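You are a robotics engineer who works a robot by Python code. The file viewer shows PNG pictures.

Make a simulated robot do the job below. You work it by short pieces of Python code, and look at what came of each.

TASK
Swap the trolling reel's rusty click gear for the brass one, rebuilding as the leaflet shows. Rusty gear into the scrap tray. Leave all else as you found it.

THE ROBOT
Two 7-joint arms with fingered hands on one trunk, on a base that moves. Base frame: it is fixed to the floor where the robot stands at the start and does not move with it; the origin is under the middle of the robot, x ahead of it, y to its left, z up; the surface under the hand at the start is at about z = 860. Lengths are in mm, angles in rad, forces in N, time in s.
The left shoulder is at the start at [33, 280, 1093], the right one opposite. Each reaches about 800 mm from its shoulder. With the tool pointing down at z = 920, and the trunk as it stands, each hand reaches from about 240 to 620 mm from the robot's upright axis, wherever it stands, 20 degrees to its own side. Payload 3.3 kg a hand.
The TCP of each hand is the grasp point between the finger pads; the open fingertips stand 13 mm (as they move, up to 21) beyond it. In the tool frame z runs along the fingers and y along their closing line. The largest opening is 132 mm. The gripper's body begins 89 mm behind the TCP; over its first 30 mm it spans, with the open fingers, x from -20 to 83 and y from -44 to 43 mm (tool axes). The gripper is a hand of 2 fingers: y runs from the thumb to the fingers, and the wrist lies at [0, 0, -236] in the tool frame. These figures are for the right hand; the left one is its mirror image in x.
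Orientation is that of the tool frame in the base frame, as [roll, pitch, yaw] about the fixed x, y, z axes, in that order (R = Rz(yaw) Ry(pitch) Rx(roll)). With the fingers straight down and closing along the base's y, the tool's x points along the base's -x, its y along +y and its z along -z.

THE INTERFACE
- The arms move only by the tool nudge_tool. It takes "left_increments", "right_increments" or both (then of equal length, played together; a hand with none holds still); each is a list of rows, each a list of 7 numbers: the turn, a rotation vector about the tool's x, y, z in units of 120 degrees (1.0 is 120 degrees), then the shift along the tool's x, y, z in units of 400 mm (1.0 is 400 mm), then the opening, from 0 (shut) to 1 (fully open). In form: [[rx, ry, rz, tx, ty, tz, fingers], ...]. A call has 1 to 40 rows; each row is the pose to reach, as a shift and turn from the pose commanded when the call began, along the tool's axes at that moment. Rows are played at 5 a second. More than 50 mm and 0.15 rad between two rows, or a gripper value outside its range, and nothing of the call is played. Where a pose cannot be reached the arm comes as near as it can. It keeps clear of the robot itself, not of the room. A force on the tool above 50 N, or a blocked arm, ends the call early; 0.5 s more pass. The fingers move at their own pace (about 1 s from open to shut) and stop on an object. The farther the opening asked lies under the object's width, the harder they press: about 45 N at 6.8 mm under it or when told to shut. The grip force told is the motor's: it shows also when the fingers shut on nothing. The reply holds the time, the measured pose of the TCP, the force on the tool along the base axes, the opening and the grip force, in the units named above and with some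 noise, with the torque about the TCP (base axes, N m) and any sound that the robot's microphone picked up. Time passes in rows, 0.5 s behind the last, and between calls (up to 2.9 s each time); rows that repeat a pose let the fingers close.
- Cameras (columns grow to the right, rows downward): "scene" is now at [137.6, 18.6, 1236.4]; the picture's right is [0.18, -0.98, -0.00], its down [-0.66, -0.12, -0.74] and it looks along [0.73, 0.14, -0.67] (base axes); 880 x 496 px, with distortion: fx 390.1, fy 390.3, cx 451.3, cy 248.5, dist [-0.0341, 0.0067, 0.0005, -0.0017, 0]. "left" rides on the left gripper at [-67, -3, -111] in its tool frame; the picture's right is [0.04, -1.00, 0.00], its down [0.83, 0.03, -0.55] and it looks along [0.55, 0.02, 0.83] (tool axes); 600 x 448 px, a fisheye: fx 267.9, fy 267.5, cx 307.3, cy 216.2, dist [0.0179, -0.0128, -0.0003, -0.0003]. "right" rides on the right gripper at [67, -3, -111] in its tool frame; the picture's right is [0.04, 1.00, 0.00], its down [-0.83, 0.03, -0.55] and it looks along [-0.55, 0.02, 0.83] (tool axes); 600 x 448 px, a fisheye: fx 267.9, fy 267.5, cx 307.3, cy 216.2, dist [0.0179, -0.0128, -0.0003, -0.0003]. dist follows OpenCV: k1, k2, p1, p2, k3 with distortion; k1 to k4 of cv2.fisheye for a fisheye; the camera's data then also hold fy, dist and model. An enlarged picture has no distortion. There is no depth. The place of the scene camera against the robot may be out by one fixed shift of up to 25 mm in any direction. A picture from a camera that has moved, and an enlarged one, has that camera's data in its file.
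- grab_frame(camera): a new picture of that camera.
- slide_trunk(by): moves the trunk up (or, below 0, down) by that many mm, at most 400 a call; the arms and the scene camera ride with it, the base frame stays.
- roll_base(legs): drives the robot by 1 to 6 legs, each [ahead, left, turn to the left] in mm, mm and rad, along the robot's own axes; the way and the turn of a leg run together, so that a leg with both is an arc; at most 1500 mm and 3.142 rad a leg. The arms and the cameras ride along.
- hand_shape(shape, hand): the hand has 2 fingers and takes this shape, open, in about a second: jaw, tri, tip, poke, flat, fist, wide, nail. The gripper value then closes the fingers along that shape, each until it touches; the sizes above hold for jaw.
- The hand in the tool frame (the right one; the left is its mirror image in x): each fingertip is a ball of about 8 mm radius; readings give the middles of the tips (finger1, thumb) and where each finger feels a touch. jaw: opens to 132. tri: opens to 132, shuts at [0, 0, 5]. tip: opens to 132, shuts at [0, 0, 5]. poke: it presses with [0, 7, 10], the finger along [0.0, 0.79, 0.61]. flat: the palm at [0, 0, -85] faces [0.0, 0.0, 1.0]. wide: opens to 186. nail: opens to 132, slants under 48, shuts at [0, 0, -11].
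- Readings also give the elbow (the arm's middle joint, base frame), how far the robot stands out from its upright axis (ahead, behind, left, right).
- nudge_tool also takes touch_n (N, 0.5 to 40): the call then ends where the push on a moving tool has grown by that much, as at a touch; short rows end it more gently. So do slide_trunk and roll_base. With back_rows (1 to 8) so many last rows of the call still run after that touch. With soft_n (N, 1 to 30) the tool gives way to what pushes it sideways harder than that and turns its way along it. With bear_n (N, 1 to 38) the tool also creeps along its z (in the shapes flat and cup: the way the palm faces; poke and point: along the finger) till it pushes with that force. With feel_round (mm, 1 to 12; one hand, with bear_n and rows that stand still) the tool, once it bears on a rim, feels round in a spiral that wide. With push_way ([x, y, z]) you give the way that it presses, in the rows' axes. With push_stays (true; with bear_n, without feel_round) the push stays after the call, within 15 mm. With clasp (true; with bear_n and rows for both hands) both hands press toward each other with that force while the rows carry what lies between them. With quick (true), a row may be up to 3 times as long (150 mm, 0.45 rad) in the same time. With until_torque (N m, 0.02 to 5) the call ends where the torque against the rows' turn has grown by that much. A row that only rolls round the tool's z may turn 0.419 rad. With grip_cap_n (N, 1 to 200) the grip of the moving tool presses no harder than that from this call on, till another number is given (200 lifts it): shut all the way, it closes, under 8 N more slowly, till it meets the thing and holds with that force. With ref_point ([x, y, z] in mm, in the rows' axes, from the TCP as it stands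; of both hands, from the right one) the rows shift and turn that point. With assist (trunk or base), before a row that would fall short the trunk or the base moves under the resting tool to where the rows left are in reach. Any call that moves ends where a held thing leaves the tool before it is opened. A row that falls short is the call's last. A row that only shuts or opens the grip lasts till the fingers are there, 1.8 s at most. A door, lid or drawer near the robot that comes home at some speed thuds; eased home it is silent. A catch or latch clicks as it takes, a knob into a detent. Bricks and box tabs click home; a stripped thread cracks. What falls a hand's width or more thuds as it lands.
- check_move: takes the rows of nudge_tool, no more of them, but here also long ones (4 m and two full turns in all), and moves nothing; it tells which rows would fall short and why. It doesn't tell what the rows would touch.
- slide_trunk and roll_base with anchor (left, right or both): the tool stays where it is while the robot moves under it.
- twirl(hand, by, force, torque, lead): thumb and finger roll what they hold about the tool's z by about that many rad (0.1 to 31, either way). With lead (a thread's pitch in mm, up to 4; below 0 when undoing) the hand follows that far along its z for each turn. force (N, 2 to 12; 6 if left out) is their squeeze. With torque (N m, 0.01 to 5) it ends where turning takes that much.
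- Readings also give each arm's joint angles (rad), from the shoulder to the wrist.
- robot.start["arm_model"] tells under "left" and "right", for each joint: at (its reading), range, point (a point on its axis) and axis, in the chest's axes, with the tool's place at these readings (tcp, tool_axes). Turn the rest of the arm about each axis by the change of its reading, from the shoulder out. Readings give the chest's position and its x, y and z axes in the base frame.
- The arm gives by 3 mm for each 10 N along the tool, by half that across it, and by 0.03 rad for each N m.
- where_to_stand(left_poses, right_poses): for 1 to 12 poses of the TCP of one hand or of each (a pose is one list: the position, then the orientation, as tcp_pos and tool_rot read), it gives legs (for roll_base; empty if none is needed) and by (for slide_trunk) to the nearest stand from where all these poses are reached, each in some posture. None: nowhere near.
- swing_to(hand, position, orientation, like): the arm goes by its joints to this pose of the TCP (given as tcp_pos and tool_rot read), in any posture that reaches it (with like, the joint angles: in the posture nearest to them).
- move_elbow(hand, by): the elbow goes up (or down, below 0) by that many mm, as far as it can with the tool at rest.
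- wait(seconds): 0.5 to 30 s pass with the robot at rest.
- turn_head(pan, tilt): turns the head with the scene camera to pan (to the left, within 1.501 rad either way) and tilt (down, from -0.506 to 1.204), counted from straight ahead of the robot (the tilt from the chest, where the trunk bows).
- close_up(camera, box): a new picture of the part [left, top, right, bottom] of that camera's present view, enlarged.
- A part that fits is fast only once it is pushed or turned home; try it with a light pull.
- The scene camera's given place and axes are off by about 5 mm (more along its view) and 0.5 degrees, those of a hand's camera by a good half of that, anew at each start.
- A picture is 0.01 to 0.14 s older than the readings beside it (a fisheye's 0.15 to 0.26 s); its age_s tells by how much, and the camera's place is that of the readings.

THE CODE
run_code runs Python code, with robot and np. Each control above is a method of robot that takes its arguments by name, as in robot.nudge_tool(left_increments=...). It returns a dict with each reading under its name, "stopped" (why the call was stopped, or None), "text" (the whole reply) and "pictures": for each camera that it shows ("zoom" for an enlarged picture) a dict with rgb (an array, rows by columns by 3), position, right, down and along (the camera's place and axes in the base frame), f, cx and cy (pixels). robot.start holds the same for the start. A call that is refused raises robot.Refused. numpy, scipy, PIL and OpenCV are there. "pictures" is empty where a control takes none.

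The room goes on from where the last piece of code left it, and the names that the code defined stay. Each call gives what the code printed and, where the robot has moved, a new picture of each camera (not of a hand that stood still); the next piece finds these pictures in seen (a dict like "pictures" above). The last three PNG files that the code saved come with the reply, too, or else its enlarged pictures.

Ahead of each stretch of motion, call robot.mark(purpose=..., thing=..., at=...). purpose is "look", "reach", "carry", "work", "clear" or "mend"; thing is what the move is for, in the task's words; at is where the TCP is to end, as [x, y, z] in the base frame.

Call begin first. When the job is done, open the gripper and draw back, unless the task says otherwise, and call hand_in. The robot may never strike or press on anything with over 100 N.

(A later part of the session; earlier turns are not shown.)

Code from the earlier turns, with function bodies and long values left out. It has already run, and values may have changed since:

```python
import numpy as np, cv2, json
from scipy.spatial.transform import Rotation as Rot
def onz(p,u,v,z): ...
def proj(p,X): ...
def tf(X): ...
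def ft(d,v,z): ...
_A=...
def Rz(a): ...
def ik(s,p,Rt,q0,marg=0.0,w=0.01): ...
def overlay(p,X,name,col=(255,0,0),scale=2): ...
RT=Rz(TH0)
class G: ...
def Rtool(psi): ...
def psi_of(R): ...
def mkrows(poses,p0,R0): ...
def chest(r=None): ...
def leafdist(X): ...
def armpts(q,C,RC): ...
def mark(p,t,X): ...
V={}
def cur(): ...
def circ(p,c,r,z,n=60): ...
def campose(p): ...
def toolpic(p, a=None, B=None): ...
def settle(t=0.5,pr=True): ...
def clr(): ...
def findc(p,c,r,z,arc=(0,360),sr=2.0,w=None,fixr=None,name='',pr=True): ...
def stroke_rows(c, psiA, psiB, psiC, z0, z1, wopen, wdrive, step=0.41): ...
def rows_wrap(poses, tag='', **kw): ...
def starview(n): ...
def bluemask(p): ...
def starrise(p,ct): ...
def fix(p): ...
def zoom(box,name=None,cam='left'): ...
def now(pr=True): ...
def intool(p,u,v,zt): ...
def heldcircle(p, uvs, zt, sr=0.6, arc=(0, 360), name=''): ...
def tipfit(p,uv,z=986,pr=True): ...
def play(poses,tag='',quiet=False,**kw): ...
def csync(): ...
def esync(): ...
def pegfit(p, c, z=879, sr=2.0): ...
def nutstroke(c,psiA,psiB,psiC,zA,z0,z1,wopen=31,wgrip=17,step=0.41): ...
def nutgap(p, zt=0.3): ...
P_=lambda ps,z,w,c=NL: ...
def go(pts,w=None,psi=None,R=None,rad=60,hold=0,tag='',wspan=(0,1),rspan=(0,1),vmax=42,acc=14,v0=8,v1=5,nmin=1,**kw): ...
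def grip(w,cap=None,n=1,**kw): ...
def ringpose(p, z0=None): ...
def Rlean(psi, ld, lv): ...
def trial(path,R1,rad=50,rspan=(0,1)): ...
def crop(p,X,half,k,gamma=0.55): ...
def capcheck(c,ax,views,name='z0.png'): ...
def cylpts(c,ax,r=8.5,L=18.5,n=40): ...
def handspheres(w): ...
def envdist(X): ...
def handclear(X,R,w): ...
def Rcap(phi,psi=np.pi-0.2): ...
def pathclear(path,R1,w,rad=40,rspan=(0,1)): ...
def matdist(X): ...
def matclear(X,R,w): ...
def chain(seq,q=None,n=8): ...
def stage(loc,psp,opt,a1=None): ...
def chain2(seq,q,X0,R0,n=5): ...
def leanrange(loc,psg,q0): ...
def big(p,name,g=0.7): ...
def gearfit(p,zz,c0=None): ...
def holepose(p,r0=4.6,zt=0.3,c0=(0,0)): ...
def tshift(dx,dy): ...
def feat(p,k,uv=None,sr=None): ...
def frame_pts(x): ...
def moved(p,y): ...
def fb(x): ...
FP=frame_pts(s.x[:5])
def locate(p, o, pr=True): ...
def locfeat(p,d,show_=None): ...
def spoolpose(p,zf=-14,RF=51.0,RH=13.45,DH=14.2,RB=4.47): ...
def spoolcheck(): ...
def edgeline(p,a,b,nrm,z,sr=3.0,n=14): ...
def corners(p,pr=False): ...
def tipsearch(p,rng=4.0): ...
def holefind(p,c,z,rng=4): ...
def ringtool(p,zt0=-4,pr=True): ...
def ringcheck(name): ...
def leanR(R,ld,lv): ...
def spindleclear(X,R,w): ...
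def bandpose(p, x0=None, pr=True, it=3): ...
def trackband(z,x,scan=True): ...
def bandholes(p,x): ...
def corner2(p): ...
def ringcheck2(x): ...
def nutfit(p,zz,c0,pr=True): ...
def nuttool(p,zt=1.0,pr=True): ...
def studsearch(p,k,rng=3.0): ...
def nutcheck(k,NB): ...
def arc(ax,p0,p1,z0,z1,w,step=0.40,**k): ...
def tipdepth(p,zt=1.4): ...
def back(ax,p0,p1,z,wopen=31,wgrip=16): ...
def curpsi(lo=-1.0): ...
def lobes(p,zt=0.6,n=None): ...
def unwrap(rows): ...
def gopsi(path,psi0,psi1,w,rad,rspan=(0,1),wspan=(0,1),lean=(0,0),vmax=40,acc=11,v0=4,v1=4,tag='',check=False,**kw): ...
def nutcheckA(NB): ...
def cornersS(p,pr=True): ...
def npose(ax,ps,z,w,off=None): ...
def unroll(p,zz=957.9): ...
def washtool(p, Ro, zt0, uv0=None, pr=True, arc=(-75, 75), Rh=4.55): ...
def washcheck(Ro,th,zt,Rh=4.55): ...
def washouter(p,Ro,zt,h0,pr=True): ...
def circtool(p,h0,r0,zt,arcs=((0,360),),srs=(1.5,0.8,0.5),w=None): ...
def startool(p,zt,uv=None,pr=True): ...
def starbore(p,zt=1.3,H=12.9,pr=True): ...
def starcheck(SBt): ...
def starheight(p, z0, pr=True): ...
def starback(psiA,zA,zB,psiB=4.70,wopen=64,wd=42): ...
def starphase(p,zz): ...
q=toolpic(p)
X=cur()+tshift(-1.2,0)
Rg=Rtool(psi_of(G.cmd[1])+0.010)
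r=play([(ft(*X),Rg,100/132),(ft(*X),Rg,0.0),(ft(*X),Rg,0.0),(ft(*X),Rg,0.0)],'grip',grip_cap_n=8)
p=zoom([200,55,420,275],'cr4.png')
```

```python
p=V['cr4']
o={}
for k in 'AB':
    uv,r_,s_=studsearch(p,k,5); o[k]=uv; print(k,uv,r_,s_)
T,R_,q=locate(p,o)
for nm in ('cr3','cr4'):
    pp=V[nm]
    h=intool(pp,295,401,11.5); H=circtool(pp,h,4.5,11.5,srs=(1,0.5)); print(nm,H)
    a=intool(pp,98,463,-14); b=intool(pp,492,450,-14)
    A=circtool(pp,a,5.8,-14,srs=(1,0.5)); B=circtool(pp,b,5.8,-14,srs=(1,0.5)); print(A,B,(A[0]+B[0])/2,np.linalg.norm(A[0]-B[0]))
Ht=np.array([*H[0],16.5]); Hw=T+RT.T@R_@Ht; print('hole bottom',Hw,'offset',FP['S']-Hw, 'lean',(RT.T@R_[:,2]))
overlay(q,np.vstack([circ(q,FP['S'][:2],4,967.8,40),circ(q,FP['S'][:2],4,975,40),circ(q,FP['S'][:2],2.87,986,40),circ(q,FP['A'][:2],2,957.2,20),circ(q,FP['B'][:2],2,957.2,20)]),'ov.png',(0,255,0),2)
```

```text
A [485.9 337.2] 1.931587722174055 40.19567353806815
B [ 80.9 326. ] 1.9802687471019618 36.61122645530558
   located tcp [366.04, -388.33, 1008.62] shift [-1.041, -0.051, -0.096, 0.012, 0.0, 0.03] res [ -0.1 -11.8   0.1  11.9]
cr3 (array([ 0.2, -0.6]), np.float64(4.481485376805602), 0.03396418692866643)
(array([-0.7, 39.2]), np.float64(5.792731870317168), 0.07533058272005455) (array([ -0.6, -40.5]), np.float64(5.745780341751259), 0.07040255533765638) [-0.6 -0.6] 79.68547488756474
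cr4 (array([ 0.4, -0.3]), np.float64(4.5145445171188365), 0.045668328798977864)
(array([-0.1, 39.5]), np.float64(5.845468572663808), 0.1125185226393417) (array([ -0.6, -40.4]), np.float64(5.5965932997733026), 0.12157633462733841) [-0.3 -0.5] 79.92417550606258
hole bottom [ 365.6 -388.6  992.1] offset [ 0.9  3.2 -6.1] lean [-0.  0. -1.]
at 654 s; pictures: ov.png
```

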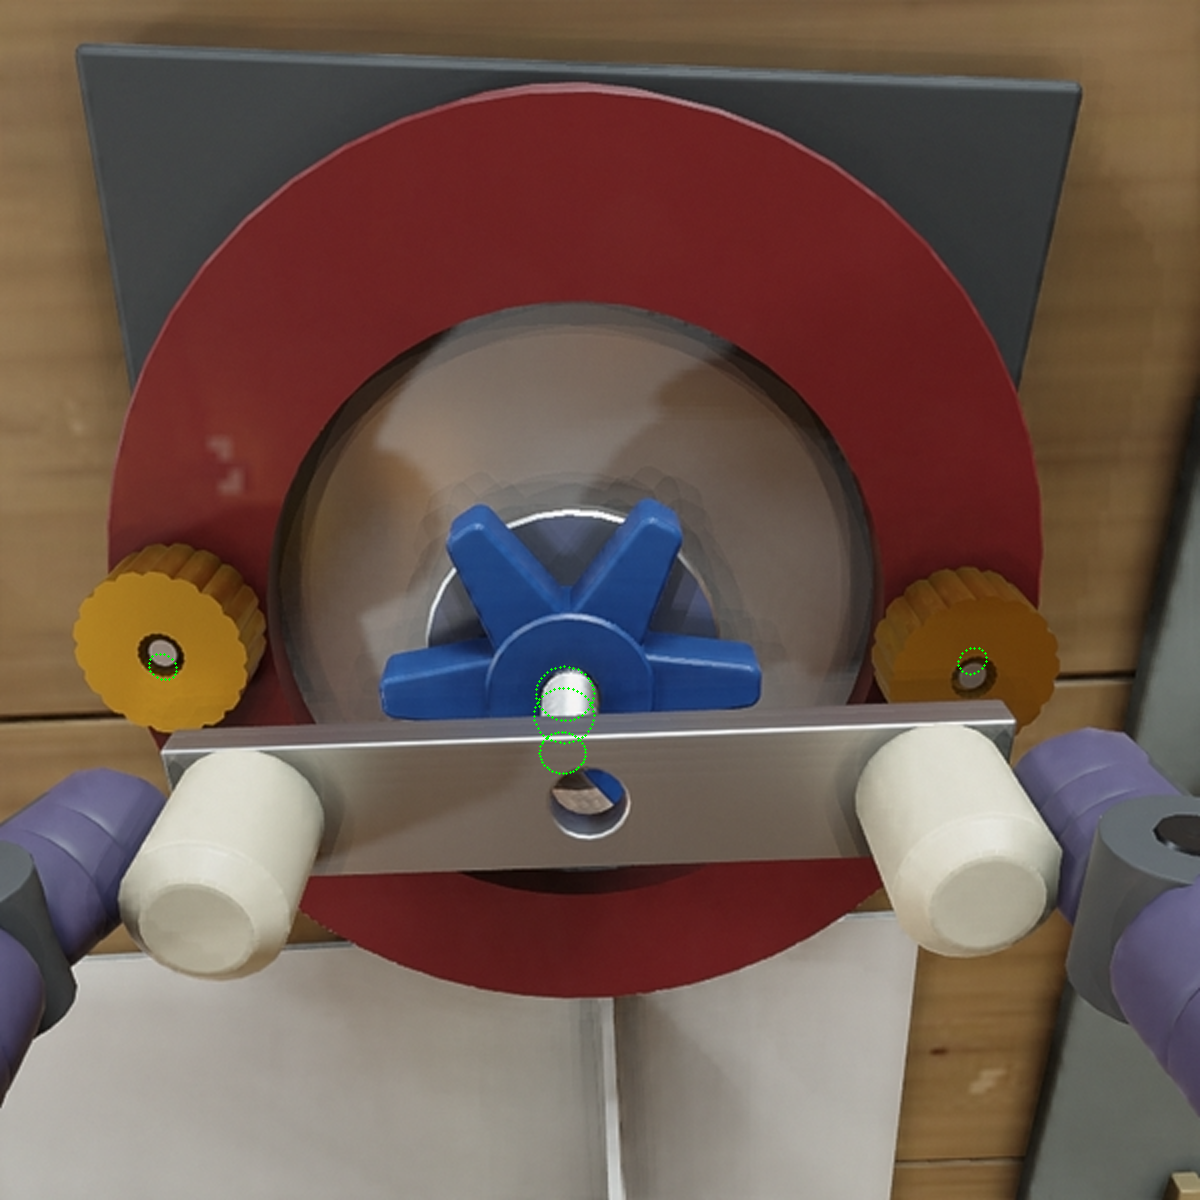

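```python
p=V['cr4']
A=tf(onz(p,*o['A'],957.2)); B=tf(onz(p,*o['B'],957.2)); print('A',A,'B',B,'mid',(A+B)/2,'len',np.linalg.norm(A-B),'ang',np.arctan2(A[0]-B[0],B[1]-A[1]))
K4=tf(onz(p,39,23,880)); K3=tf(onz(p,540.5,42.5,880)); print(K3,K4,np.linalg.norm(K3-K4),np.arctan2(K3[0]-K4[0],K4[1]-K3[1]))
for nm in ['sw5','st1','st2','st3','st4','st5']:
    pp=V[nm]; t_,R__=campose(pp)
    try:
        res={}
        for k in 'AB':
            uv,r_,s_=studsearch(pp,k,7); res[k]=(tf(onz(pp,*uv,957.2)).round(1).tolist(),round(r_,2),round(s_))
        print(nm,tf(t_),round(psi_of(R__),3),res)
    except Exception as e: print(nm,e)
big(V['st5'],'st5.png'); big(V['st4'],'st4.png')
for tag,X,txt in G.log[-22:]:
    d=dict(l.split(': ',1) for l in txt.split('\n') if ': ' in l)
    print(tag,d.get('clock'),np.round(X,1),d.get('left_tool_rot'),d.get('left_wrist_force'),d.get('left_moment'),d.get('left_gripper_width'),d.get('heard'),d.get('robot x, y, heading'))
```

```text
A [ 363.5 -445.1  957.2] B [ 371.9 -326.9  957.2] mid [ 367.7 -386.   957.2] len 118.44549660644233 ang -0.070938388896492
[ 435.2 -474.7  880. ] [ 446.8 -308.5  880. ] 166.6049076821776 -0.06998350292413422
sw5 axis 1 is out of bounds for array of dimension 1
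st1 axis 1 is out of bounds for array of dimension 1
st2 axis 1 is out of bounds for array of dimension 1
st3 axis 1 is out of bounds for array of dimension 1
st4 axis 1 is out of bounds for array of dimension 1
st5 axis 1 is out of bounds for array of dimension 1
down 585.4 [ 367.4 -383.7  958.6] [3.138, -0.002, -1.832] [0.3, -0.5, -0.5] [0.0, 0.0, 0.02] 37.9 None [-9.6, -157.0, -1.38]
open 587.2 [ 365.8 -384.4  959.7] [3.138, -0.002, -1.832] [-0.8, 0.6, 0.0] [-0.04, 0.02, 0.01] 51.3 None [-9.6, -157.0, -1.38]
 591.1 [ 215.  -745.4  905. ] [-3.14, 0.003, -0.256] [0.7, 0.1, 0.1] [-0.02, 0.03, -0.01] 47.2 None [-9.6, -157.0, -1.38]
 593.3 [ 216.7 -746.7  884.6] [-3.141, -0.004, -0.242] [0.4, -0.6, -0.6] [0.02, -0.01, 0.02] 44.8 None [-9.6, -157.0, -1.38]
grip 595.7 [ 217.3 -747.1  884.6] [-3.141, -0.004, -0.242] [0.5, 0.4, 0.1] [0.0, 0.0, 0.0] 29.4 None [-9.6, -157.0, -1.38]
 597.8 [ 217.3 -747.1  908.6] [-3.141, -0.004, -0.242] [-0.2, 0.1, -0.3] [0.0, 0.0, 0.0] 28.8 None [-9.6, -157.0, -1.38]
 601.9 [ 368.  -385.4 1007. ] [-3.141, -0.001, 1.281] [-0.2, 0.9, 0.1] [0.0, -0.03, -0.01] 29.1 None [-9.6, -157.0, -1.38]
 603.7 [ 367.7 -386.4 1001.4] [3.14, -0.001, 1.279] [0.0, 0.5, -0.2] [0.03, -0.02, -0.01] 28.8 None [-9.6, -157.0, -1.38]
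down 608.2 [ 367.2 -386.5  973.1] [3.14, -0.001, 1.279] [-0.5, -0.9, -0.7] [0.05, 0.02, 0.01] 28.3 None [-9.6, -157.0, -1.38]
screw 612.0 [ 366.2 -384.8  973.5] [3.141, 0.0, 2.318] [3.6, -0.2, 0.5] [0.04, -0.09, 0.05] 28.8 None [-9.6, -157.0, -1.38]
back 617.5 [ 367.  -386.3  969. ] [3.14, -0.001, 1.301] [-0.1, -0.1, 0.6] [-0.01, 0.01, 0.04] 42.7 None [-9.6, -157.0, -1.38]
screw 621.0 [ 367.  -386.3  967.6] [-3.139, -0.003, 2.225] [-0.3, 1.0, 0.4] [0.01, 0.02, 0.04] 42.1 None [-9.6, -157.0, -1.38]
back 626.0 [ 367.  -386.3  967.4] [3.141, -0.001, 1.299] [0.1, 0.1, 0.4] [0.02, -0.01, 0.01] 42.1 None [-9.6, -157.0, -1.38]
screw 629.5 [ 367.  -386.3  966.2] [-3.14, -0.002, 2.222] [0.5, 0.9, -0.1] [-0.01, -0.02, 0.02] 43.9 None [-9.6, -157.0, -1.38]
back 634.8 [ 367.  -386.3  966.8] [-3.14, 0.002, 1.301] [-0.9, -0.6, 0.2] [0.03, -0.01, -0.03] 40.2 None [-9.6, -157.0, -1.38]
screw 639.2 [ 367.  -386.3  966.4] [3.139, -0.009, -2.991] [-0.2, 0.8, 0.2] [0.01, -0.02, 0.0] 41.7 None [-9.6, -157.0, -1.38]
snug 641.3 [ 366.1 -386.4  965.3] [3.13, -0.007, -3.053] [-0.4, -1.5, 3.7] [0.18, 0.08, 2.61] 33.8 None [-9.6, -157.0, -1.38]
ease 643.1 [ 366.6 -385.5  967.4] [3.138, -0.008, -2.913] [0.3, 0.9, -0.7] [0.02, 0.01, 0.02] 53.2 None [-9.6, -157.0, -1.38]
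toCrank 646.4 [ 250.  -609.5  914. ] [-3.14, 0.004, 2.843] [0.1, 0.0, -0.3] [-0.02, 0.01, 0.0] 112.3 None [-9.6, -157.0, -1.38]
down 648.4 [ 254.  -610.2  887. ] [-3.14, 0.0, 2.886] [0.2, -0.2, 0.3] [0.01, 0.04, 0.0] 112.3 None [-9.6, -157.0, -1.38]
grip 650.7 [ 255.2 -610.2  887. ] [3.141, -0.002, 2.902] [0.7, 0.4, 0.1] [-0.02, 0.0, 0.0] 94.9 None [-9.6, -157.0, -1.38]
carry 654.0 [ 366.5 -385.4 1010. ] [-3.136, 0.0, 2.892] [-0.1, -0.5, -1.4] [-0.03, 0.0, 0.01] 94.7 None [-9.6, -157.0, -1.38]
at 654 s; pictures: st5.png, st4.png
```

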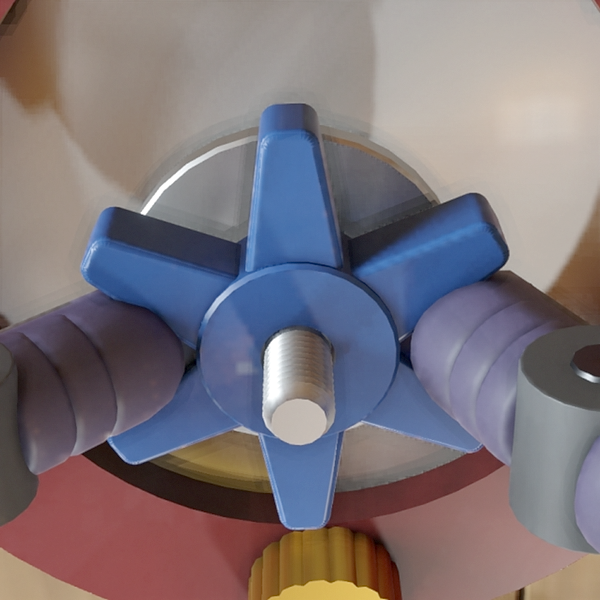

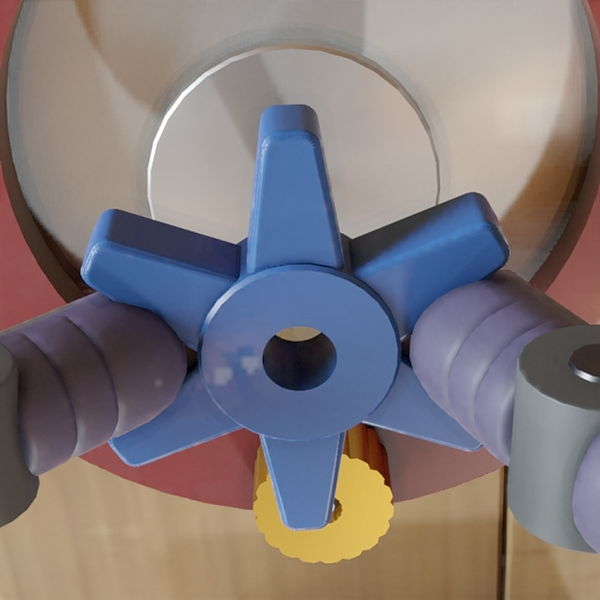

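```python
FP0={k:v.copy() for k,v in FP.items()}
th=-0.0705
for k in FP: FP[k]=FP0['S']*[1,1,0]+Rz(th)@(FP0[k]-FP0['S']*[1,1,0])
p=V['cr4']; o={}
for k in 'AB':
    uv,r_,s_=studsearch(p,k,4); o[k]=uv; print(k,uv,r_,s_)
T,R_,q=locate(p,o)
Ht=np.array([0.4,-0.35,16.5]); Hw=T+RT.T@R_@Ht
print('hole bottom',Hw,'offset',FP['S']-Hw, 'lean',(RT.T@R_[:,2]).round(4).tolist())
findc(q,FP['S'][:2],11.5,967.8,arc=(-70,70),sr=1.5,name='hub')
overlay(q,np.vstack([circ(q,FP['S'][:2],4,967.8,40),circ(q,FP['S'][:2],4,975,40),circ(q,FP['S'][:2],2.87,986,40),circ(q,FP['A'][:2],2,957.2,20),circ(q,FP['B'][:2],2,957.2,20)]),'ov.png',(0,255,0),2)
```

```text
A [485.9 337.2] 1.9338631401651023 39.724566507979475
B [ 80.9 325.9] 1.9763015692666306 93.13009263517851
   located tcp [365.96, -387.06, 1008.58] shift [-1.161, 0.562, -0.125, 0.001, 0.0, 0.001] res [-0.1 -0.3  0.   0.4]
hole bottom [ 365.6 -387.5  992.1] offset [ 0.9  2.1 -6.1] lean [-0.0003, -0.0086, -1.0]
   circle hub z 967.8 c [365.19, -385.6] r 12.41 res 0.34 n 71
at 654 s; pictures: ov.png
```

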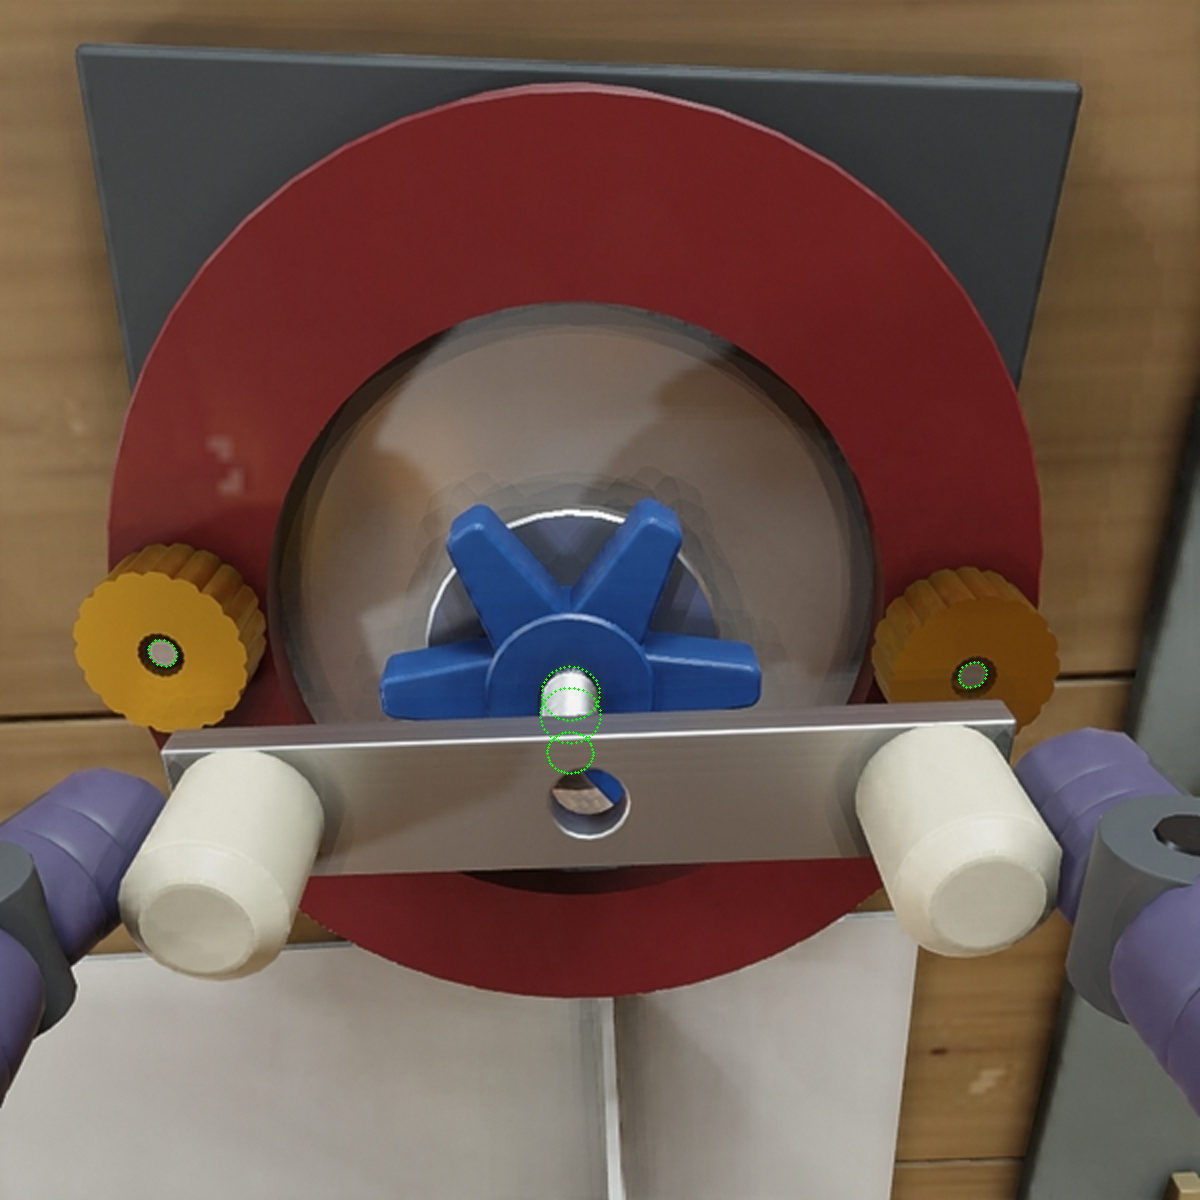

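```python
X=cur()+[0.9,2.0,-4.0]
go([X],R=Rlean(0.007-0.070,0.0,0.007),vmax=3,acc=2,v0=1.5,v1=1,nmin=4,tag='align')
t,R=settle()
p=zoom([200,55,420,275],'cr5.png'); V['cr5']=p; o={}
for k in 'AB':
    uv,r_,s_=studsearch(p,k,4); o[k]=uv; print(k,uv,r_,s_)
T,R_,q=locate(p,o)
h=intool(p,295,401,11.5); H=circtool(p,h,4.5,11.5,srs=(1,0.5)); print(H)
Ht=np.array([*H[0],16.5]); Hw=T+RT.T@R_@Ht
print('hole bottom',Hw.round(2).tolist(),'offset',(FP['S']-Hw).round(2).tolist(), 'lean',(RT.T@R_[:,2]).round(4).tolist(),psi_of(R_))
```

```text
align t655.5 tcp [ 369.  -385.8 1005.3] psi -0.065 lean 0.000 0.006 F [ 0.   1.1 -1.4] M [0.0, -0.01, -0.01] w 94.7 gf 8.2
   > left_touch: [[1.0, 50.1, 4.0], [1.3, -49.8, 5.2]]
 t656.0 tcp [ 369.2 -385.7 1005.4] psi -0.065 lean 0.002 0.005 F [ 0.  -0.2 -0.7] M [0.01, 0.0, 0.02] w 94.7 gf 8.2
   > left_touch: [[0.6, 49.5, 6.0], [1.1, -49.8, 5.6]]
   cam-tcp [ 369.1 -385.3 1005.5] psi -0.0671 lean 0.0020 0.0052 cmd [ 367.4 -383.4 1006. ]
A [499.6 334.8] 1.9227606583174344 40.79943318597876
B [ 88.6 347.5] 1.9749649770780298 96.8754154017495
   located tcp [367.24, -385.74, 1004.65] shift [-1.828, -0.406, -0.884, 0.0, 0.0, 0.001] res [-0.2 -0.4  0.2  0.5]
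(array([ 0.5, -0.3]), np.float64(4.509048358030017), 0.036406478007271925)
hole bottom [366.78, -385.93, 988.15] offset [-0.28, 0.53, -2.15] lean [0.0016, 0.0055, -1.0] -0.06588694822488168
at 656 s; pictures: scene, left, cr5.png
```

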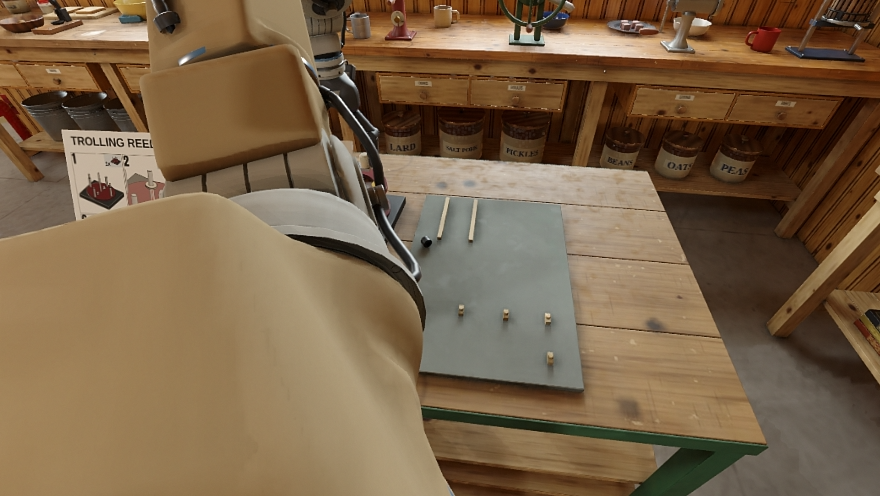

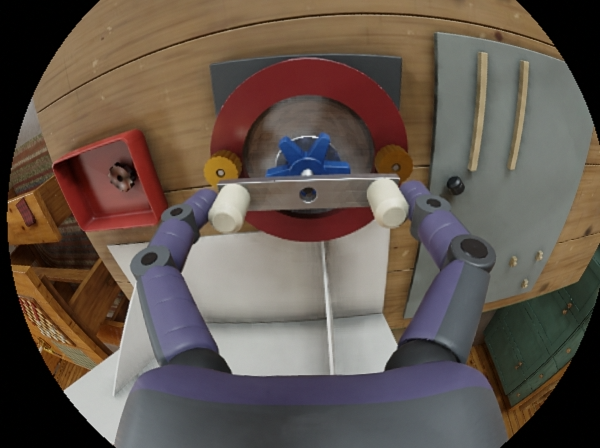

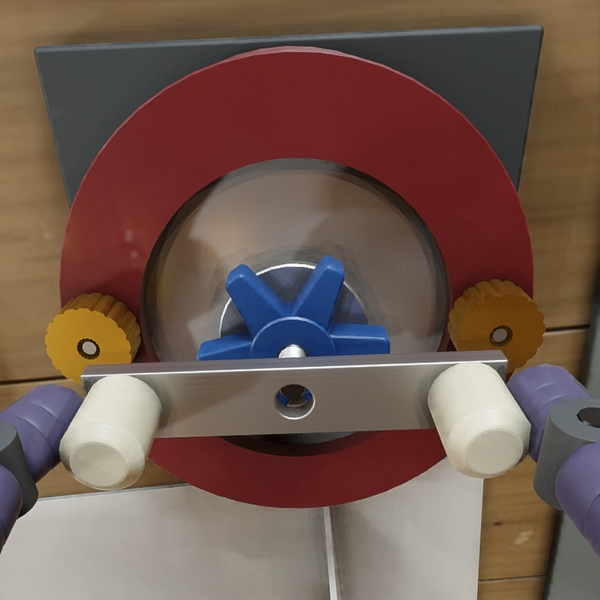

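```python
X=cur()
r=go([X+[-0.25,0.45,-1.2],X+[-0.25,0.45,-21.5]],R=Rlean(psi_of(G.cmd[1]),0.0,0.004),rad=1,vmax=2.5,acc=0.8,v0=1,v1=0.8,tag='down',touch_n=3)
print(r['stopped'])
p=zoom([200,55,420,275],'cr6.png'); V['cr6']=p; o={}
for k in 'AB':
    try:
        uv,r_,s_=studsearch(p,k,4); o[k]=uv; print(k,uv,r_,s_)
    except Exception as e: print(e)
T,R_,q=locate(p,o)
```

```text
down t658.8 tcp [ 368.1 -385.1  986.8] psi -0.065 lean 0.002 0.005 F [-0.9 -0.   0.6] M [-0.0, 0.01, 0.0] w 94.5 gf 7.7
   > left_touch: [[1.1, 49.8, 5.3], [0.8, -49.8, 5.1]]
   > stopped in row 10 (left hand): the force on the tool changed by as much as was asked; the commanded pose now lies on the row's line, as far along as the tool got
stopped in row 10 (left hand): the force on the tool changed by as much as was asked; the commanded pose now lies on the row's line, as far along as the tool got
A [521.9 363.5] 1.9113534260232592 13.720277785856108
B [ 69.9 377.4] 1.9734835452675779 75.7220399062135
   located tcp [367.39, -385.12, 985.7] shift [-1.088, -0.224, -0.252, 0.0, 0.0, 0.001] res [-0.1 -0.2  0.1  0.2]
at 659 s; pictures: scene, left, cr6.png
```

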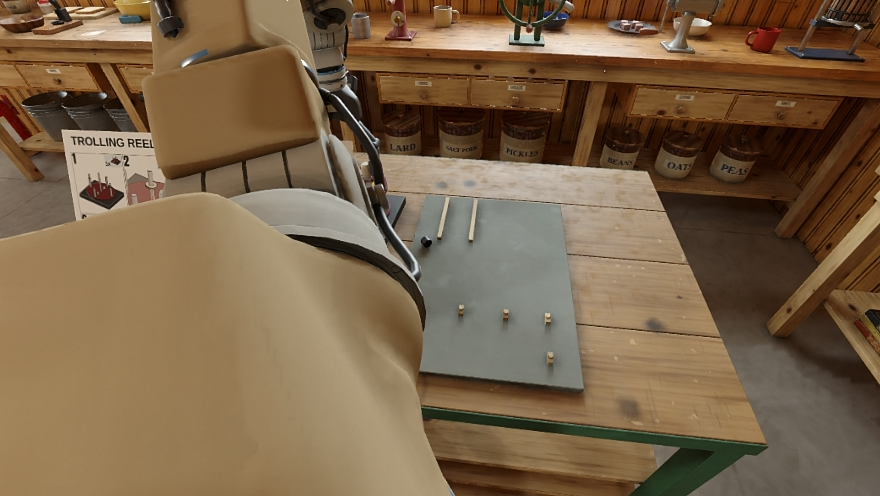

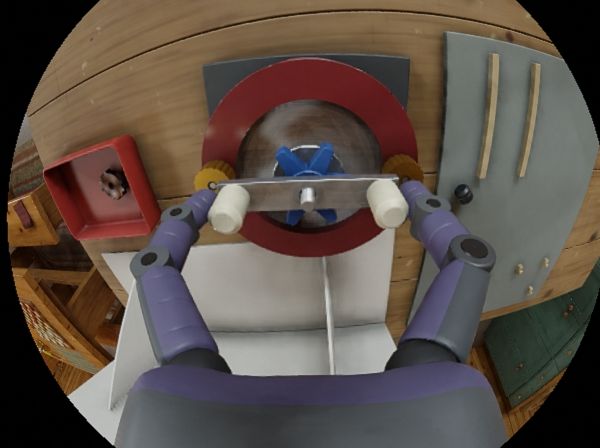

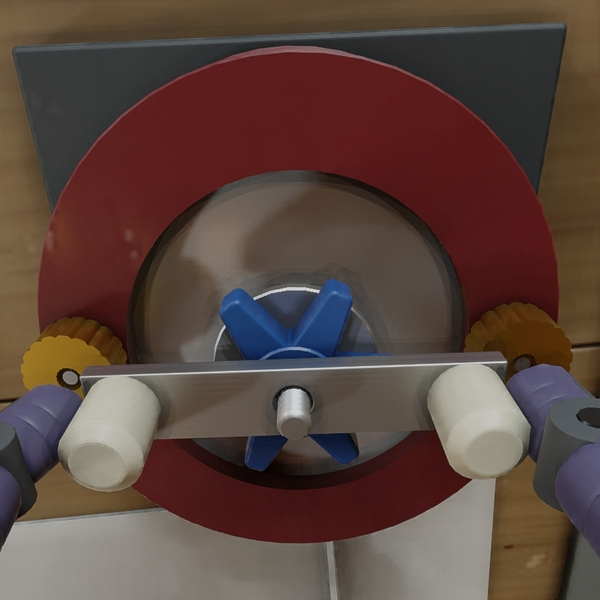

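```python
pz=zoom([435,165,495,225],'capz.png'); V['capz']=pz
big(V['cr1'],'cr1b.png',0.55)
big(V['cap_mat'],'capmat.png',0.55)
big(pz,'capz.png',0.5)
```

```text
at 659 s; pictures: cr1b.png, capmat.png, capz.png
```

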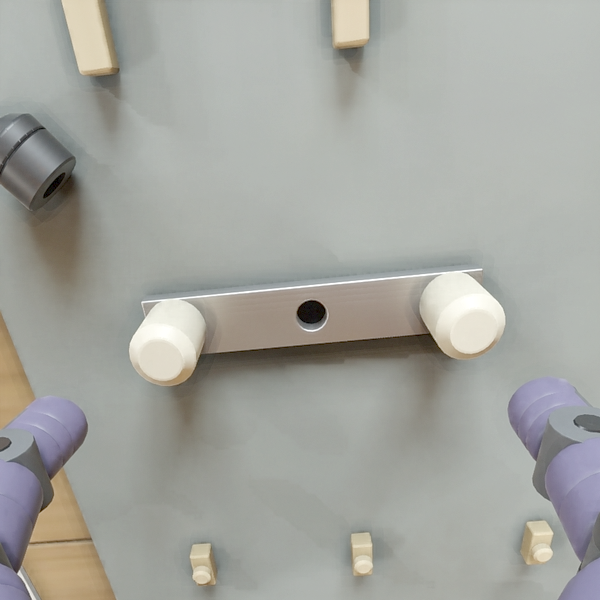

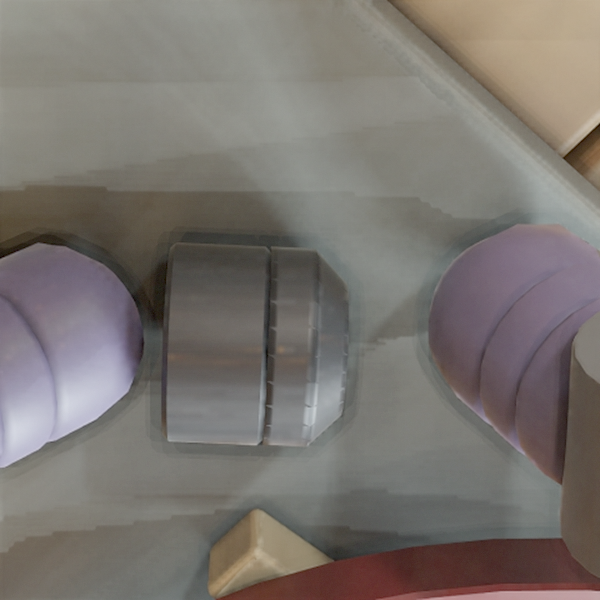

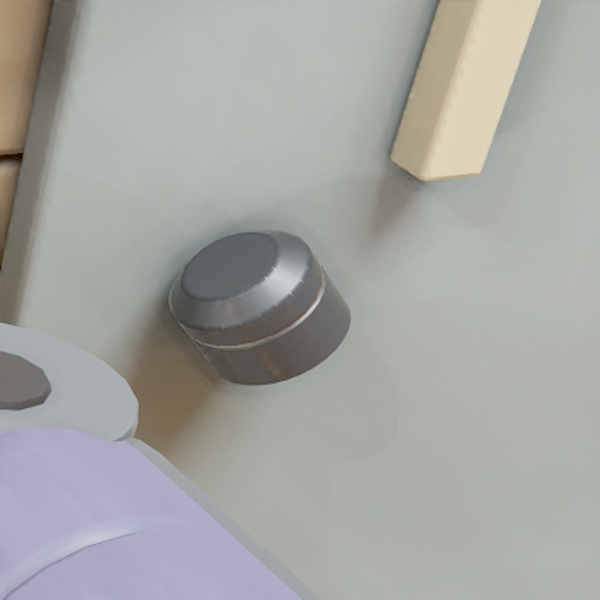

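```python
zc=878.3
e_closed=tf(onz(V['capz'],230,267,zc)); e_open=tf(onz(V['cr1'],55,185,zc)); print(e_closed,e_open,np.linalg.norm(e_closed-e_open))
print(_A['left'][3])
def reeldist(X):
    X=np.atleast_2d(X)
    def cyl(c,r,z0,z1): q=np.c_[np.linalg.norm(X[:,:2]-c,axis=1)-r,np.maximum(z0-X[:,2],X[:,2]-z1)]; return np.linalg.norm(np.maximum(q,0),axis=1)+np.minimum(q.max(1),0)
    S=np.array([367.3,-385.6]); u=np.array([np.sin(-th),np.cos(th)])
    Y=(X[:,:2]-S)@Rz(th)[:2,:2]; q=np.c_[abs(Y[:,0])-75,abs(Y[:,1])-86,X[:,2]-880]; pl=np.linalg.norm(np.maximum(q,0),axis=1)+np.minimum(q.max(1),0)
    q=np.c_[abs(Y[:,0])-9,abs(Y[:,1])-50,np.maximum(968-X[:,2],X[:,2]-974.5)]; bar=np.linalg.norm(np.maximum(q,0),axis=1)+np.minimum(q.max(1),0)
    return {'plate':pl,'ring':cyl(S,72,880,945.5),'nut':np.minimum(cyl(S+59.2*u,12.5,945,958),cyl(S-59.2*u,12.5,945,958)),'knob':np.minimum(cyl(S+40*u,8.5,974,1001),cyl(S-40*u,8.5,974,1001)),'bar':bar,'star':cyl(S,28,955,968)}
def railsdist(X):
    def box(lo,hi): q=np.maximum(np.array(lo)-X,X-np.array(hi)); return np.linalg.norm(np.maximum(q,0),axis=1)+np.minimum(q.max(1),0)
    return np.minimum.reduce([box((318,-570,860),(452,-560,878)),box((318,-630,860),(452,-620,878))]+[box((a-8,b-8,860),(a+8,b+8,890)) for a,b in [(153,-624),(152,-694),(151.5,-758.5),(86,-759)]])
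def allclear(X,R,w):
    S=handspheres(w); Pw=np.array(X)+S[:,:3]@(RT.T@R).T
    D=reeldist(Pw); E=envdist(Pw); D['sheet']=E['sheet']; D['foot']=E['foot']; D['rails']=railsdist(Pw)
    o={k:round(float((d-S[:,3]).min()),1) for k,d in D.items()}; o['mat_body']=round(float((Pw[36:,2]-S[36:,3]).min()-869.5),1); 
    idx=list(range(3,18))+list(range(21,36)); o['mat_fing']=round(float((Pw[idx,2]-S[idx,3]).min()-869.5),1)
    return o
q0=np.array(G.st['left_joint angles']); X0=cur(); R0=G.cmd[1]
cp=np.array([301.5,-538.5,878.8])
def tcp_for(c,R): return np.array(c)-5*(RT.T@R[:,2])
for a in (0,10,15,20):
    R=Rcap(np.radians(a),0.76); print('B pick',a,allclear(tcp_for(cp,R),R,34))
for a in (20,25,30,35):
    R=Rcap(-np.radians(a),3.9); print('A pick',a,allclear(tcp_for(cp,R),R,34))
o,qv=chain2([((367,-385,1030),R0),((300,-540,1000),Rtool(0.76)),(tcp_for(cp,Rtool(0.76)),Rtool(0.76))],q0.copy(),X0,R0); print(o,qv.round(2))
C,RC=chest()
for loc in [(301.5,-538.5),(280,-590),(280,-650),(350,-690),(400,-700),(290,-720)]:
  row=[]
  for ps in (-0.4,0,0.4,0.76,1.2,1.57,2.0,2.5):
    o,q=chain2([((loc[0],loc[1],900),Rtool(ps))],qv.copy(),cp+[0,0,20],Rtool(0.76)); amax=None
    if o[0][1]<1:
      amax=0
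      for a in np.arange(5,85,5):
        R=Rcap(-np.radians(a),ps); X=tcp_for((*loc,882),R)
        q,e,m,_=ik('left',RC.T@(ft(*X)-C),RC.T@R,q,0.05,w=0.01); seg,Pw,_=armpts(q,C,RC)
        if e>1 or leafdist(seg).min()<75: break
        amax=int(a)
    row.append(amax)
  print(loc,row)
```

```text
[ 308.4 -537.2  878.3] [ 295.  -547.1  878.3] 16.6767551163137
[[-1.2  3. ]
 [-0.4  2.6]
 [-2.6  2.6]
 [ 0.   2.5]
 [-1.5  1.5]
 [-2.   2. ]
 [-3.   3. ]]
B pick 0 {'plate': 40.3, 'ring': 44.0, 'nut': 33.9, 'knob': 33.4, 'bar': 39.5, 'star': 62.2, 'sheet': 76.5, 'foot': 44.6, 'rails': -5.2, 'mat_body': 97.3, 'mat_fing': 12.5}
B pick 10 {'plate': 37.2, 'ring': 24.5, 'nut': 14.0, 'knob': 18.2, 'bar': 19.4, 'star': 42.6, 'sheet': 88.0, 'foot': 43.9, 'rails': -5.2, 'mat_body': 95.6, 'mat_fing': 12.3}
B pick 15 {'plate': 35.7, 'ring': 14.5, 'nut': 4.8, 'knob': 13.0, 'bar': 10.6, 'star': 34.3, 'sheet': 97.1, 'foot': 43.5, 'rails': -5.2, 'mat_body': 87.9, 'mat_fing': 12.0}
B pick 20 {'plate': 33.8, 'ring': 4.2, 'nut': -3.2, 'knob': 9.4, 'bar': 5.0, 'star': 27.7, 'sheet': 107.9, 'foot': 43.0, 'rails': -5.2, 'mat_body': 78.7, 'mat_fing': 11.7}
A pick 20 {'plate': 33.8, 'ring': 38.2, 'nut': 39.1, 'knob': 35.8, 'bar': 46.8, 'star': 68.8, 'sheet': 108.0, 'foot': 43.0, 'rails': -5.3, 'mat_body': 90.5, 'mat_fing': 11.7}
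A pick 25 {'plate': 31.8, 'ring': 29.2, 'nut': 29.2, 'knob': 23.7, 'bar': 35.6, 'star': 57.3, 'sheet': 112.4, 'foot': 42.6, 'rails': -5.3, 'mat_body': 86.7, 'mat_fing': 11.2}
A pick 30 {'plate': 29.6, 'ring': 20.2, 'nut': 19.4, 'knob': 12.3, 'bar': 24.5, 'star': 45.8, 'sheet': 115.3, 'foot': 42.0, 'rails': -5.3, 'mat_body': 82.2, 'mat_fing': 10.7}
A pick 35 {'plate': 27.1, 'ring': 11.0, 'nut': 9.7, 'knob': 2.4, 'bar': 13.0, 'star': 34.6, 'sheet': 119.6, 'foot': 41.3, 'rails': -5.3, 'mat_body': 76.9, 'mat_fing': 10.0}
[(157, 0.0, 0.29), (109, 0.0, 0.25), (110, 0.0, 0.36)] [ 0.1  2.  -0.8  1.8 -0.8  0.2 -1.1]
(301.5, -538.5) [5, 10, 40, 40, 40, 35, 30, 25]
(280, -590) [20, 40, 40, 40, 35, 30, 30, 25]
(280, -650) [40, 40, 35, 35, 30, 25, 25, 20]
(350, -690) [55, 45, 35, 25, 15, 10, 10, 10]
(400, -700) [60, 45, 30, 15, 0, 0, 0, 0]
(290, -720) [45, 35, 30, 25, 20, 15, 15, 15]
at 659 s; pictures: none, as the robot has not moved
```

```python
for nm,pts in (('cr1',[(80,74),(112,69),(117,73)]),('cr2',[(328,82),(372,80),(48,97)]),('capz',[(424,180),(391,157),(481,172)])):
    for z in (869.8,875,878): print(nm,z,[tf(onz(V[nm],u,v,z)).round(1).tolist()[:2] for u,v in pts])
def walk(seq,q,X0,R0,n=6):
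    C,RC=chest()
    for X1,R1 in seq:
        rv=Rot.from_matrix(R0.T@R1).as_rotvec(); lc=1e9; em=0; mm=9
        for t in np.linspace(0,1,n+1)[1:]:
            q,e,m,_=ik('left',RC.T@(ft(*(X0+(np.array(X1)-X0)*t))-C),RC.T@R0@Rot.from_rotvec(rv*t).as_matrix(),q,0.02,w=0.01)
            seg,Pw,R=armpts(q,C,RC); lc=min(lc,leafdist(seg).min()); em=max(em,e); mm=min(mm,m)
        print('  ',np.round(X1),'leaf',int(lc),'err %.1f marg %.2f'%(em,mm),'q',q.round(2).tolist(),'elbow',Pw[3].round())
        X0,R0=np.array(X1,float),R1
    return q
cp=np.array([301.7,-541,878.8]); r_=np.radians
print('A')
RA=Rcap(-r_(28),3.85)
qa=walk([((367,-385,1030),R0),((320,-520,1040),Rtool(1.9)),((300,-545,960),Rtool(3.85)),(tcp_for(cp,RA),RA),((290,-560,895),Rtool(3.85)),(tcp_for((280,-580,882),Rcap(r_(42),3.85)),Rcap(r_(42),3.85)),((280,-580,884),Rtool(3.85))],q0.copy(),X0,R0)
print('B')
RB=Rcap(r_(8),0.7)
qb=walk([((367,-385,1030),R0),((300,-545,1000),Rtool(0.7)),(tcp_for(cp,RB),RB),((300,-600,920),Rtool(0.3)),(tcp_for((380,-690,882),Rcap(-r_(60),-0.4)),Rcap(-r_(60),-0.4)),((380,-690,884),Rtool(-0.4))],q0.copy(),X0,R0)
```

```text
cr1 869.8 [[317.6, -557.8], [317.9, -565.9], [317.0, -566.9]]
cr1 875 [[317.2, -559.5], [317.5, -567.3], [316.6, -568.3]]
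cr1 878 [[317.0, -560.5], [317.3, -568.1], [316.4, -569.1]]
cr2 869.8 [[317.9, -621.4], [317.8, -629.5], [317.8, -568.8]]
cr2 875 [[318.1, -621.1], [318.0, -629.0], [318.0, -570.6]]
cr2 878 [[318.2, -621.0], [318.2, -628.6], [318.1, -571.7]]
capz 869.8 [[314.6, -566.2], [318.6, -560.6], [315.0, -573.6]]
capz 875 [[317.4, -562.2], [321.3, -556.8], [317.8, -569.5]]
capz 878 [[319.0, -560.0], [322.8, -554.6], [319.4, -567.2]]
A
   [ 367 -385 1030] leaf 157 err 0.0 marg 0.29 q [0.1, 2.27, -1.23, 1.34, -0.57, 0.9, -2.31] elbow [ 142. -432. 1392.]
   [ 320 -520 1040] leaf 119 err 0.0 marg 0.27 q [0.3, 2.2, -0.66, 1.67, -1.2, 0.57, -0.21] elbow [ 139. -413. 1382.]
   [ 300 -545  960] leaf 114 err 0.0 marg 0.15 q [0.56, 1.93, -0.77, 1.78, -1.32, 0.26, 1.85] elbow [ 168. -394. 1306.]
   [ 303. -539.  883.] leaf 107 err 0.5 marg 0.21 q [-0.14, 1.73, -0.6, 1.1, -1.0, 0.95, 1.43] elbow [ 201. -439. 1249.]
   [ 290 -560  895] leaf 115 err 0.2 marg 0.49 q [0.23, 1.91, -0.76, 1.83, -0.98, 0.19, 1.98] elbow [ 182. -421. 1304.]
   [ 277. -582.  886.] leaf 121 err 9.8 marg 0.02 q [-1.13, 2.32, 0.31, 2.08, -1.33, -0.3, 2.98] elbow [ 200. -627. 1282.]
   [ 280 -580  884] leaf 126 err 0.2 marg 0.14 q [0.01, 1.92, -0.6, 1.86, -0.9, 0.17, 2.08] elbow [ 190. -440. 1307.]
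B
   [ 367 -385 1030] leaf 157 err 0.0 marg 0.29 q [0.1, 2.27, -1.23, 1.34, -0.57, 0.9, -2.31] elbow [ 142. -432. 1392.]
   [ 300 -545 1000] leaf 111 err 0.0 marg 0.25 q [0.15, 2.26, -0.73, 1.85, -0.87, 0.51, -1.16] elbow [ 140. -434. 1395.]
   [ 302. -541.  884.] leaf 115 err 0.0 marg 0.36 q [0.09, 1.95, -0.86, 1.64, -0.72, 0.46, -1.28] elbow [ 184. -430. 1311.]
   [ 300 -600  920] leaf 125 err 0.0 marg 0.52 q [-0.17, 2.05, -0.44, 1.79, -0.85, 0.32, -1.43] elbow [ 187. -468. 1339.]
   [ 376. -688.  884.] leaf 75 err 0.6 marg 0.02 q [-1.13, 2.03, -0.27, 1.99, 0.7, -1.12, -2.53] elbow [ 219. -535. 1248.]
   [ 380 -690  884] leaf 108 err 0.2 marg 0.14 q [-1.01, 2.35, -0.23, 1.23, -0.23, 0.7, -1.8] elbow [ 198. -614. 1304.]
at 659 s; pictures: none, as the robot has not moved
```

```python
def maxlean(loc,ps,sg,qs,marg=0.12,lmin=85):
    o,q=chain2([((loc[0],loc[1],900),Rtool((ps+qs[1])/2)),((loc[0],loc[1],890),Rtool(ps))],qs[0].copy(),cp+[0,0,20],Rtool(qs[1]),n=4)
    if o[-1][1]>1: return -1,'r'
    amax=0; why=''
    for a in np.arange(5,85,5):
        R=Rcap(sg*np.radians(a),ps); X=tcp_for((*loc,882),R)
        q,e,m,_=ik('left',RC.T@(ft(*X)-C),RC.T@R,q,marg,w=0.01); seg,Pw,_=armpts(q,C,RC); ac=allclear(X,R,30)
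        if e>1: why='j'; break
        if leafdist(seg).min()<lmin: why='l'; break
        if min(ac['plate'],ac['ring'],ac['knob'],ac['nut'],ac['mat_body'])<15: why='c'; break
        amax=int(a)
    return amax,why
locs=[(290,-545),(270,-600),(270,-680),(360,-680),(360,-750),(420,-680),(420,-750),(220,-560)]
print('B (camera up)'); pss=(-1.4,-1.1,-0.8,-0.5,0,0.7,1.5,2.3,3.1,3.8); print(pss)
for loc in locs: print(loc,' '.join('%3d%s'%maxlean(loc,ps,-1,(qv,0.76)) for ps in pss))
print('A (camera down)'); pss=(-1.4,-0.7,0,0.7,1.5,2.3,2.8,3.3,3.8); print(pss)
for loc in locs: print(loc,' '.join('%3d%s'%maxlean(loc,ps,1,(qv,0.76)) for ps in pss))
print([tf(onz(V['cr1'],u,v,869.8)).round() for u,v in [(0,310),(98,600)]])
p=seen['left']; p=fix(p); print([tf(onz(p,u,v,869.8)).round() for u,v in [(446,33),(410,325)]])
```

```text
B (camera up)
(-1.4, -1.1, -0.8, -0.5, 0, 0.7, 1.5, 2.3, 3.1, 3.8)
(290, -545)   5l   5l   0l   5l   5l  40j  35j  25j  30j  35c
(270, -600)  10l  10l  10l  15l  35j  35j  30j  25j  30j  45j
(270, -680)  25l  25l  30l  40l  35j  25j  20j  15j  20j  40j
(360, -680)  35l  30l  35l  40l  40j  25j   5j   5j   5j  15j
(360, -750)  45l  40l  45l  50j  35j   0j   0j   0j   0j   0j
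(420, -680)  -1r  -1r  -1r  -1r  -1r  -1r  -1r  -1r  -1r  -1r
(420, -750)  -1r  -1r  -1r  -1r  -1r  -1r  -1r  -1r  -1r  -1r
(220, -560)   0j   0l   0l   0l  10j  30j  35j  35j  40j   0l
A (camera down)
(-1.4, -0.7, 0, 0.7, 1.5, 2.3, 2.8, 3.3, 3.8)
(290, -545)  25j  25j  30j  10c   5l   5l   5l  10l  35j
(270, -600)  25j  25j  30j  45j  10l  10l  25l  35j  30j
(270, -680)  15j  15j  25j  40j  25l  30l  40j  30j  25j
(360, -680)   5j   5j   5j  15j  35l  15l  25l  40j  25j
(360, -750)   0j   0j   0j   0j  40l  40l  45j  25j   0j
(420, -680)  -1r  -1r  -1r  -1r  -1r  -1r  -1r  -1r  -1r
(420, -750)  -1r  -1r  -1r  -1r  -1r  -1r  -1r  -1r  -1r
(220, -560)  35j  35j  40j   0l   0l   0l   0l  15j  25j
[array([ 262., -515.,  870.]), array([ 132., -508.,  870.])]
[array([ 460., -513.,  870.]), array([  56., -520.,  870.])]
at 659 s; pictures: none, as the robot has not moved
```

```python
def chk(seq,w=30):
    poses=[(ft(*X),R,w/132) for X,R in seq]
    return robot.check_move(left_increments=unwrap(mkrows(poses,*G.cmd)))['text'].split('clock')[0]
pg=3.82
seqA=[((367,-385,1030),R0),((330,-500,1040),Rtool(1.2)),((300,-545,1000),Rtool(2.5)),((300,-545,950),Rtool(pg)),(tcp_for(cp+[0,0,30],Rcap(-r_(25),pg)),Rcap(-r_(25),pg)),(tcp_for(cp,Rcap(-r_(25),pg)),Rcap(-r_(25),pg))]
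for loc in [(290,-545),(300,-535)]:
  s=seqA+[(tcp_for((*loc,888),Rcap(r_(a),pg)),Rcap(r_(a),pg)) for a in (-10,10,20,25,30,35,40,45)]
  print('A',loc,chk(s))
pg=0.68
seqB=[((367,-385,1030),R0),((300,-545,1000),Rtool(pg)),(tcp_for(cp,Rcap(r_(6),pg)),Rcap(r_(6),pg))]
for loc,ps in [((290,-545),pg),((290,-545),0.45),((360,-750),-0.5),((330,-700),-0.4)]:
  s=seqB+[((*loc,915),Rtool(ps))]+[(tcp_for((*loc,888),Rcap(-r_(a),ps)),Rcap(-r_(a),ps)) for a in (10,20,30,35,40,45,50,55,60,65)]
  print('B',loc,ps,chk(s))
```

```text
A (290, -545) every row is in reach
left fingertips at the last pose, as now bent (base frame): [[648.0, -271.0, 887.0], [603.0, -169.0, 887.0]]
A (300, -535) every row is in reach
left fingertips at the last pose, as now bent (base frame): [[661.0, -264.0, 887.0], [615.0, -162.0, 887.0]]
B (290, -545) 0.68 left hand would fall short: row 12, 13, 14 (row 12: joint 1, 2 at its end (1 is at the shoulder); short by 3.0 mm and 0.14 rad; another posture of the arm reaches the last pose; with assist the robot looks for a place from which the rows are in reach)
left fingertips at the last pose, as now bent (base frame): [[603.0, -170.0, 887.0], [649.0, -272.0, 887.0]]
B (290, -545) 0.45 left hand would fall short: row 11, 12, 13, 14 (row 11: joint 1 at its end (1 is at the shoulder); short by 0.0 mm and 0.07 rad; another posture of the arm reaches the last pose; with assist the robot looks for a place from which the rows are in reach)
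left fingertips at the last pose, as now bent (base frame): [[615.0, -167.0, 887.0], [637.0, -275.0, 887.0]]
B (360, -750) -0.5 left hand would fall short: row 14 (row 14: joint 1 at its end (1 is at the shoulder); short by 0.0 mm and 0.105 rad; another posture of the arm reaches the last pose; with assist the robot looks for a place from which the rows are in reach)
left fingertips at the last pose, as now bent (base frame): [[679.0, -397.0, 887.0], [603.0, -477.0, 887.0]]
B (330, -700) -0.4 left hand would fall short: row 13, 14 (row 13: joint 1 at its end (1 is at the shoulder); short by 1.0 mm and 0.052 rad; another posture of the arm reaches the last pose; with assist the robot looks for a place from which the rows are in reach)
left fingertips at the last pose, as now bent (base frame): [[659.0, -337.0, 887.0], [591.0, -425.0, 887.0]]
at 659 s; pictures: scene
```

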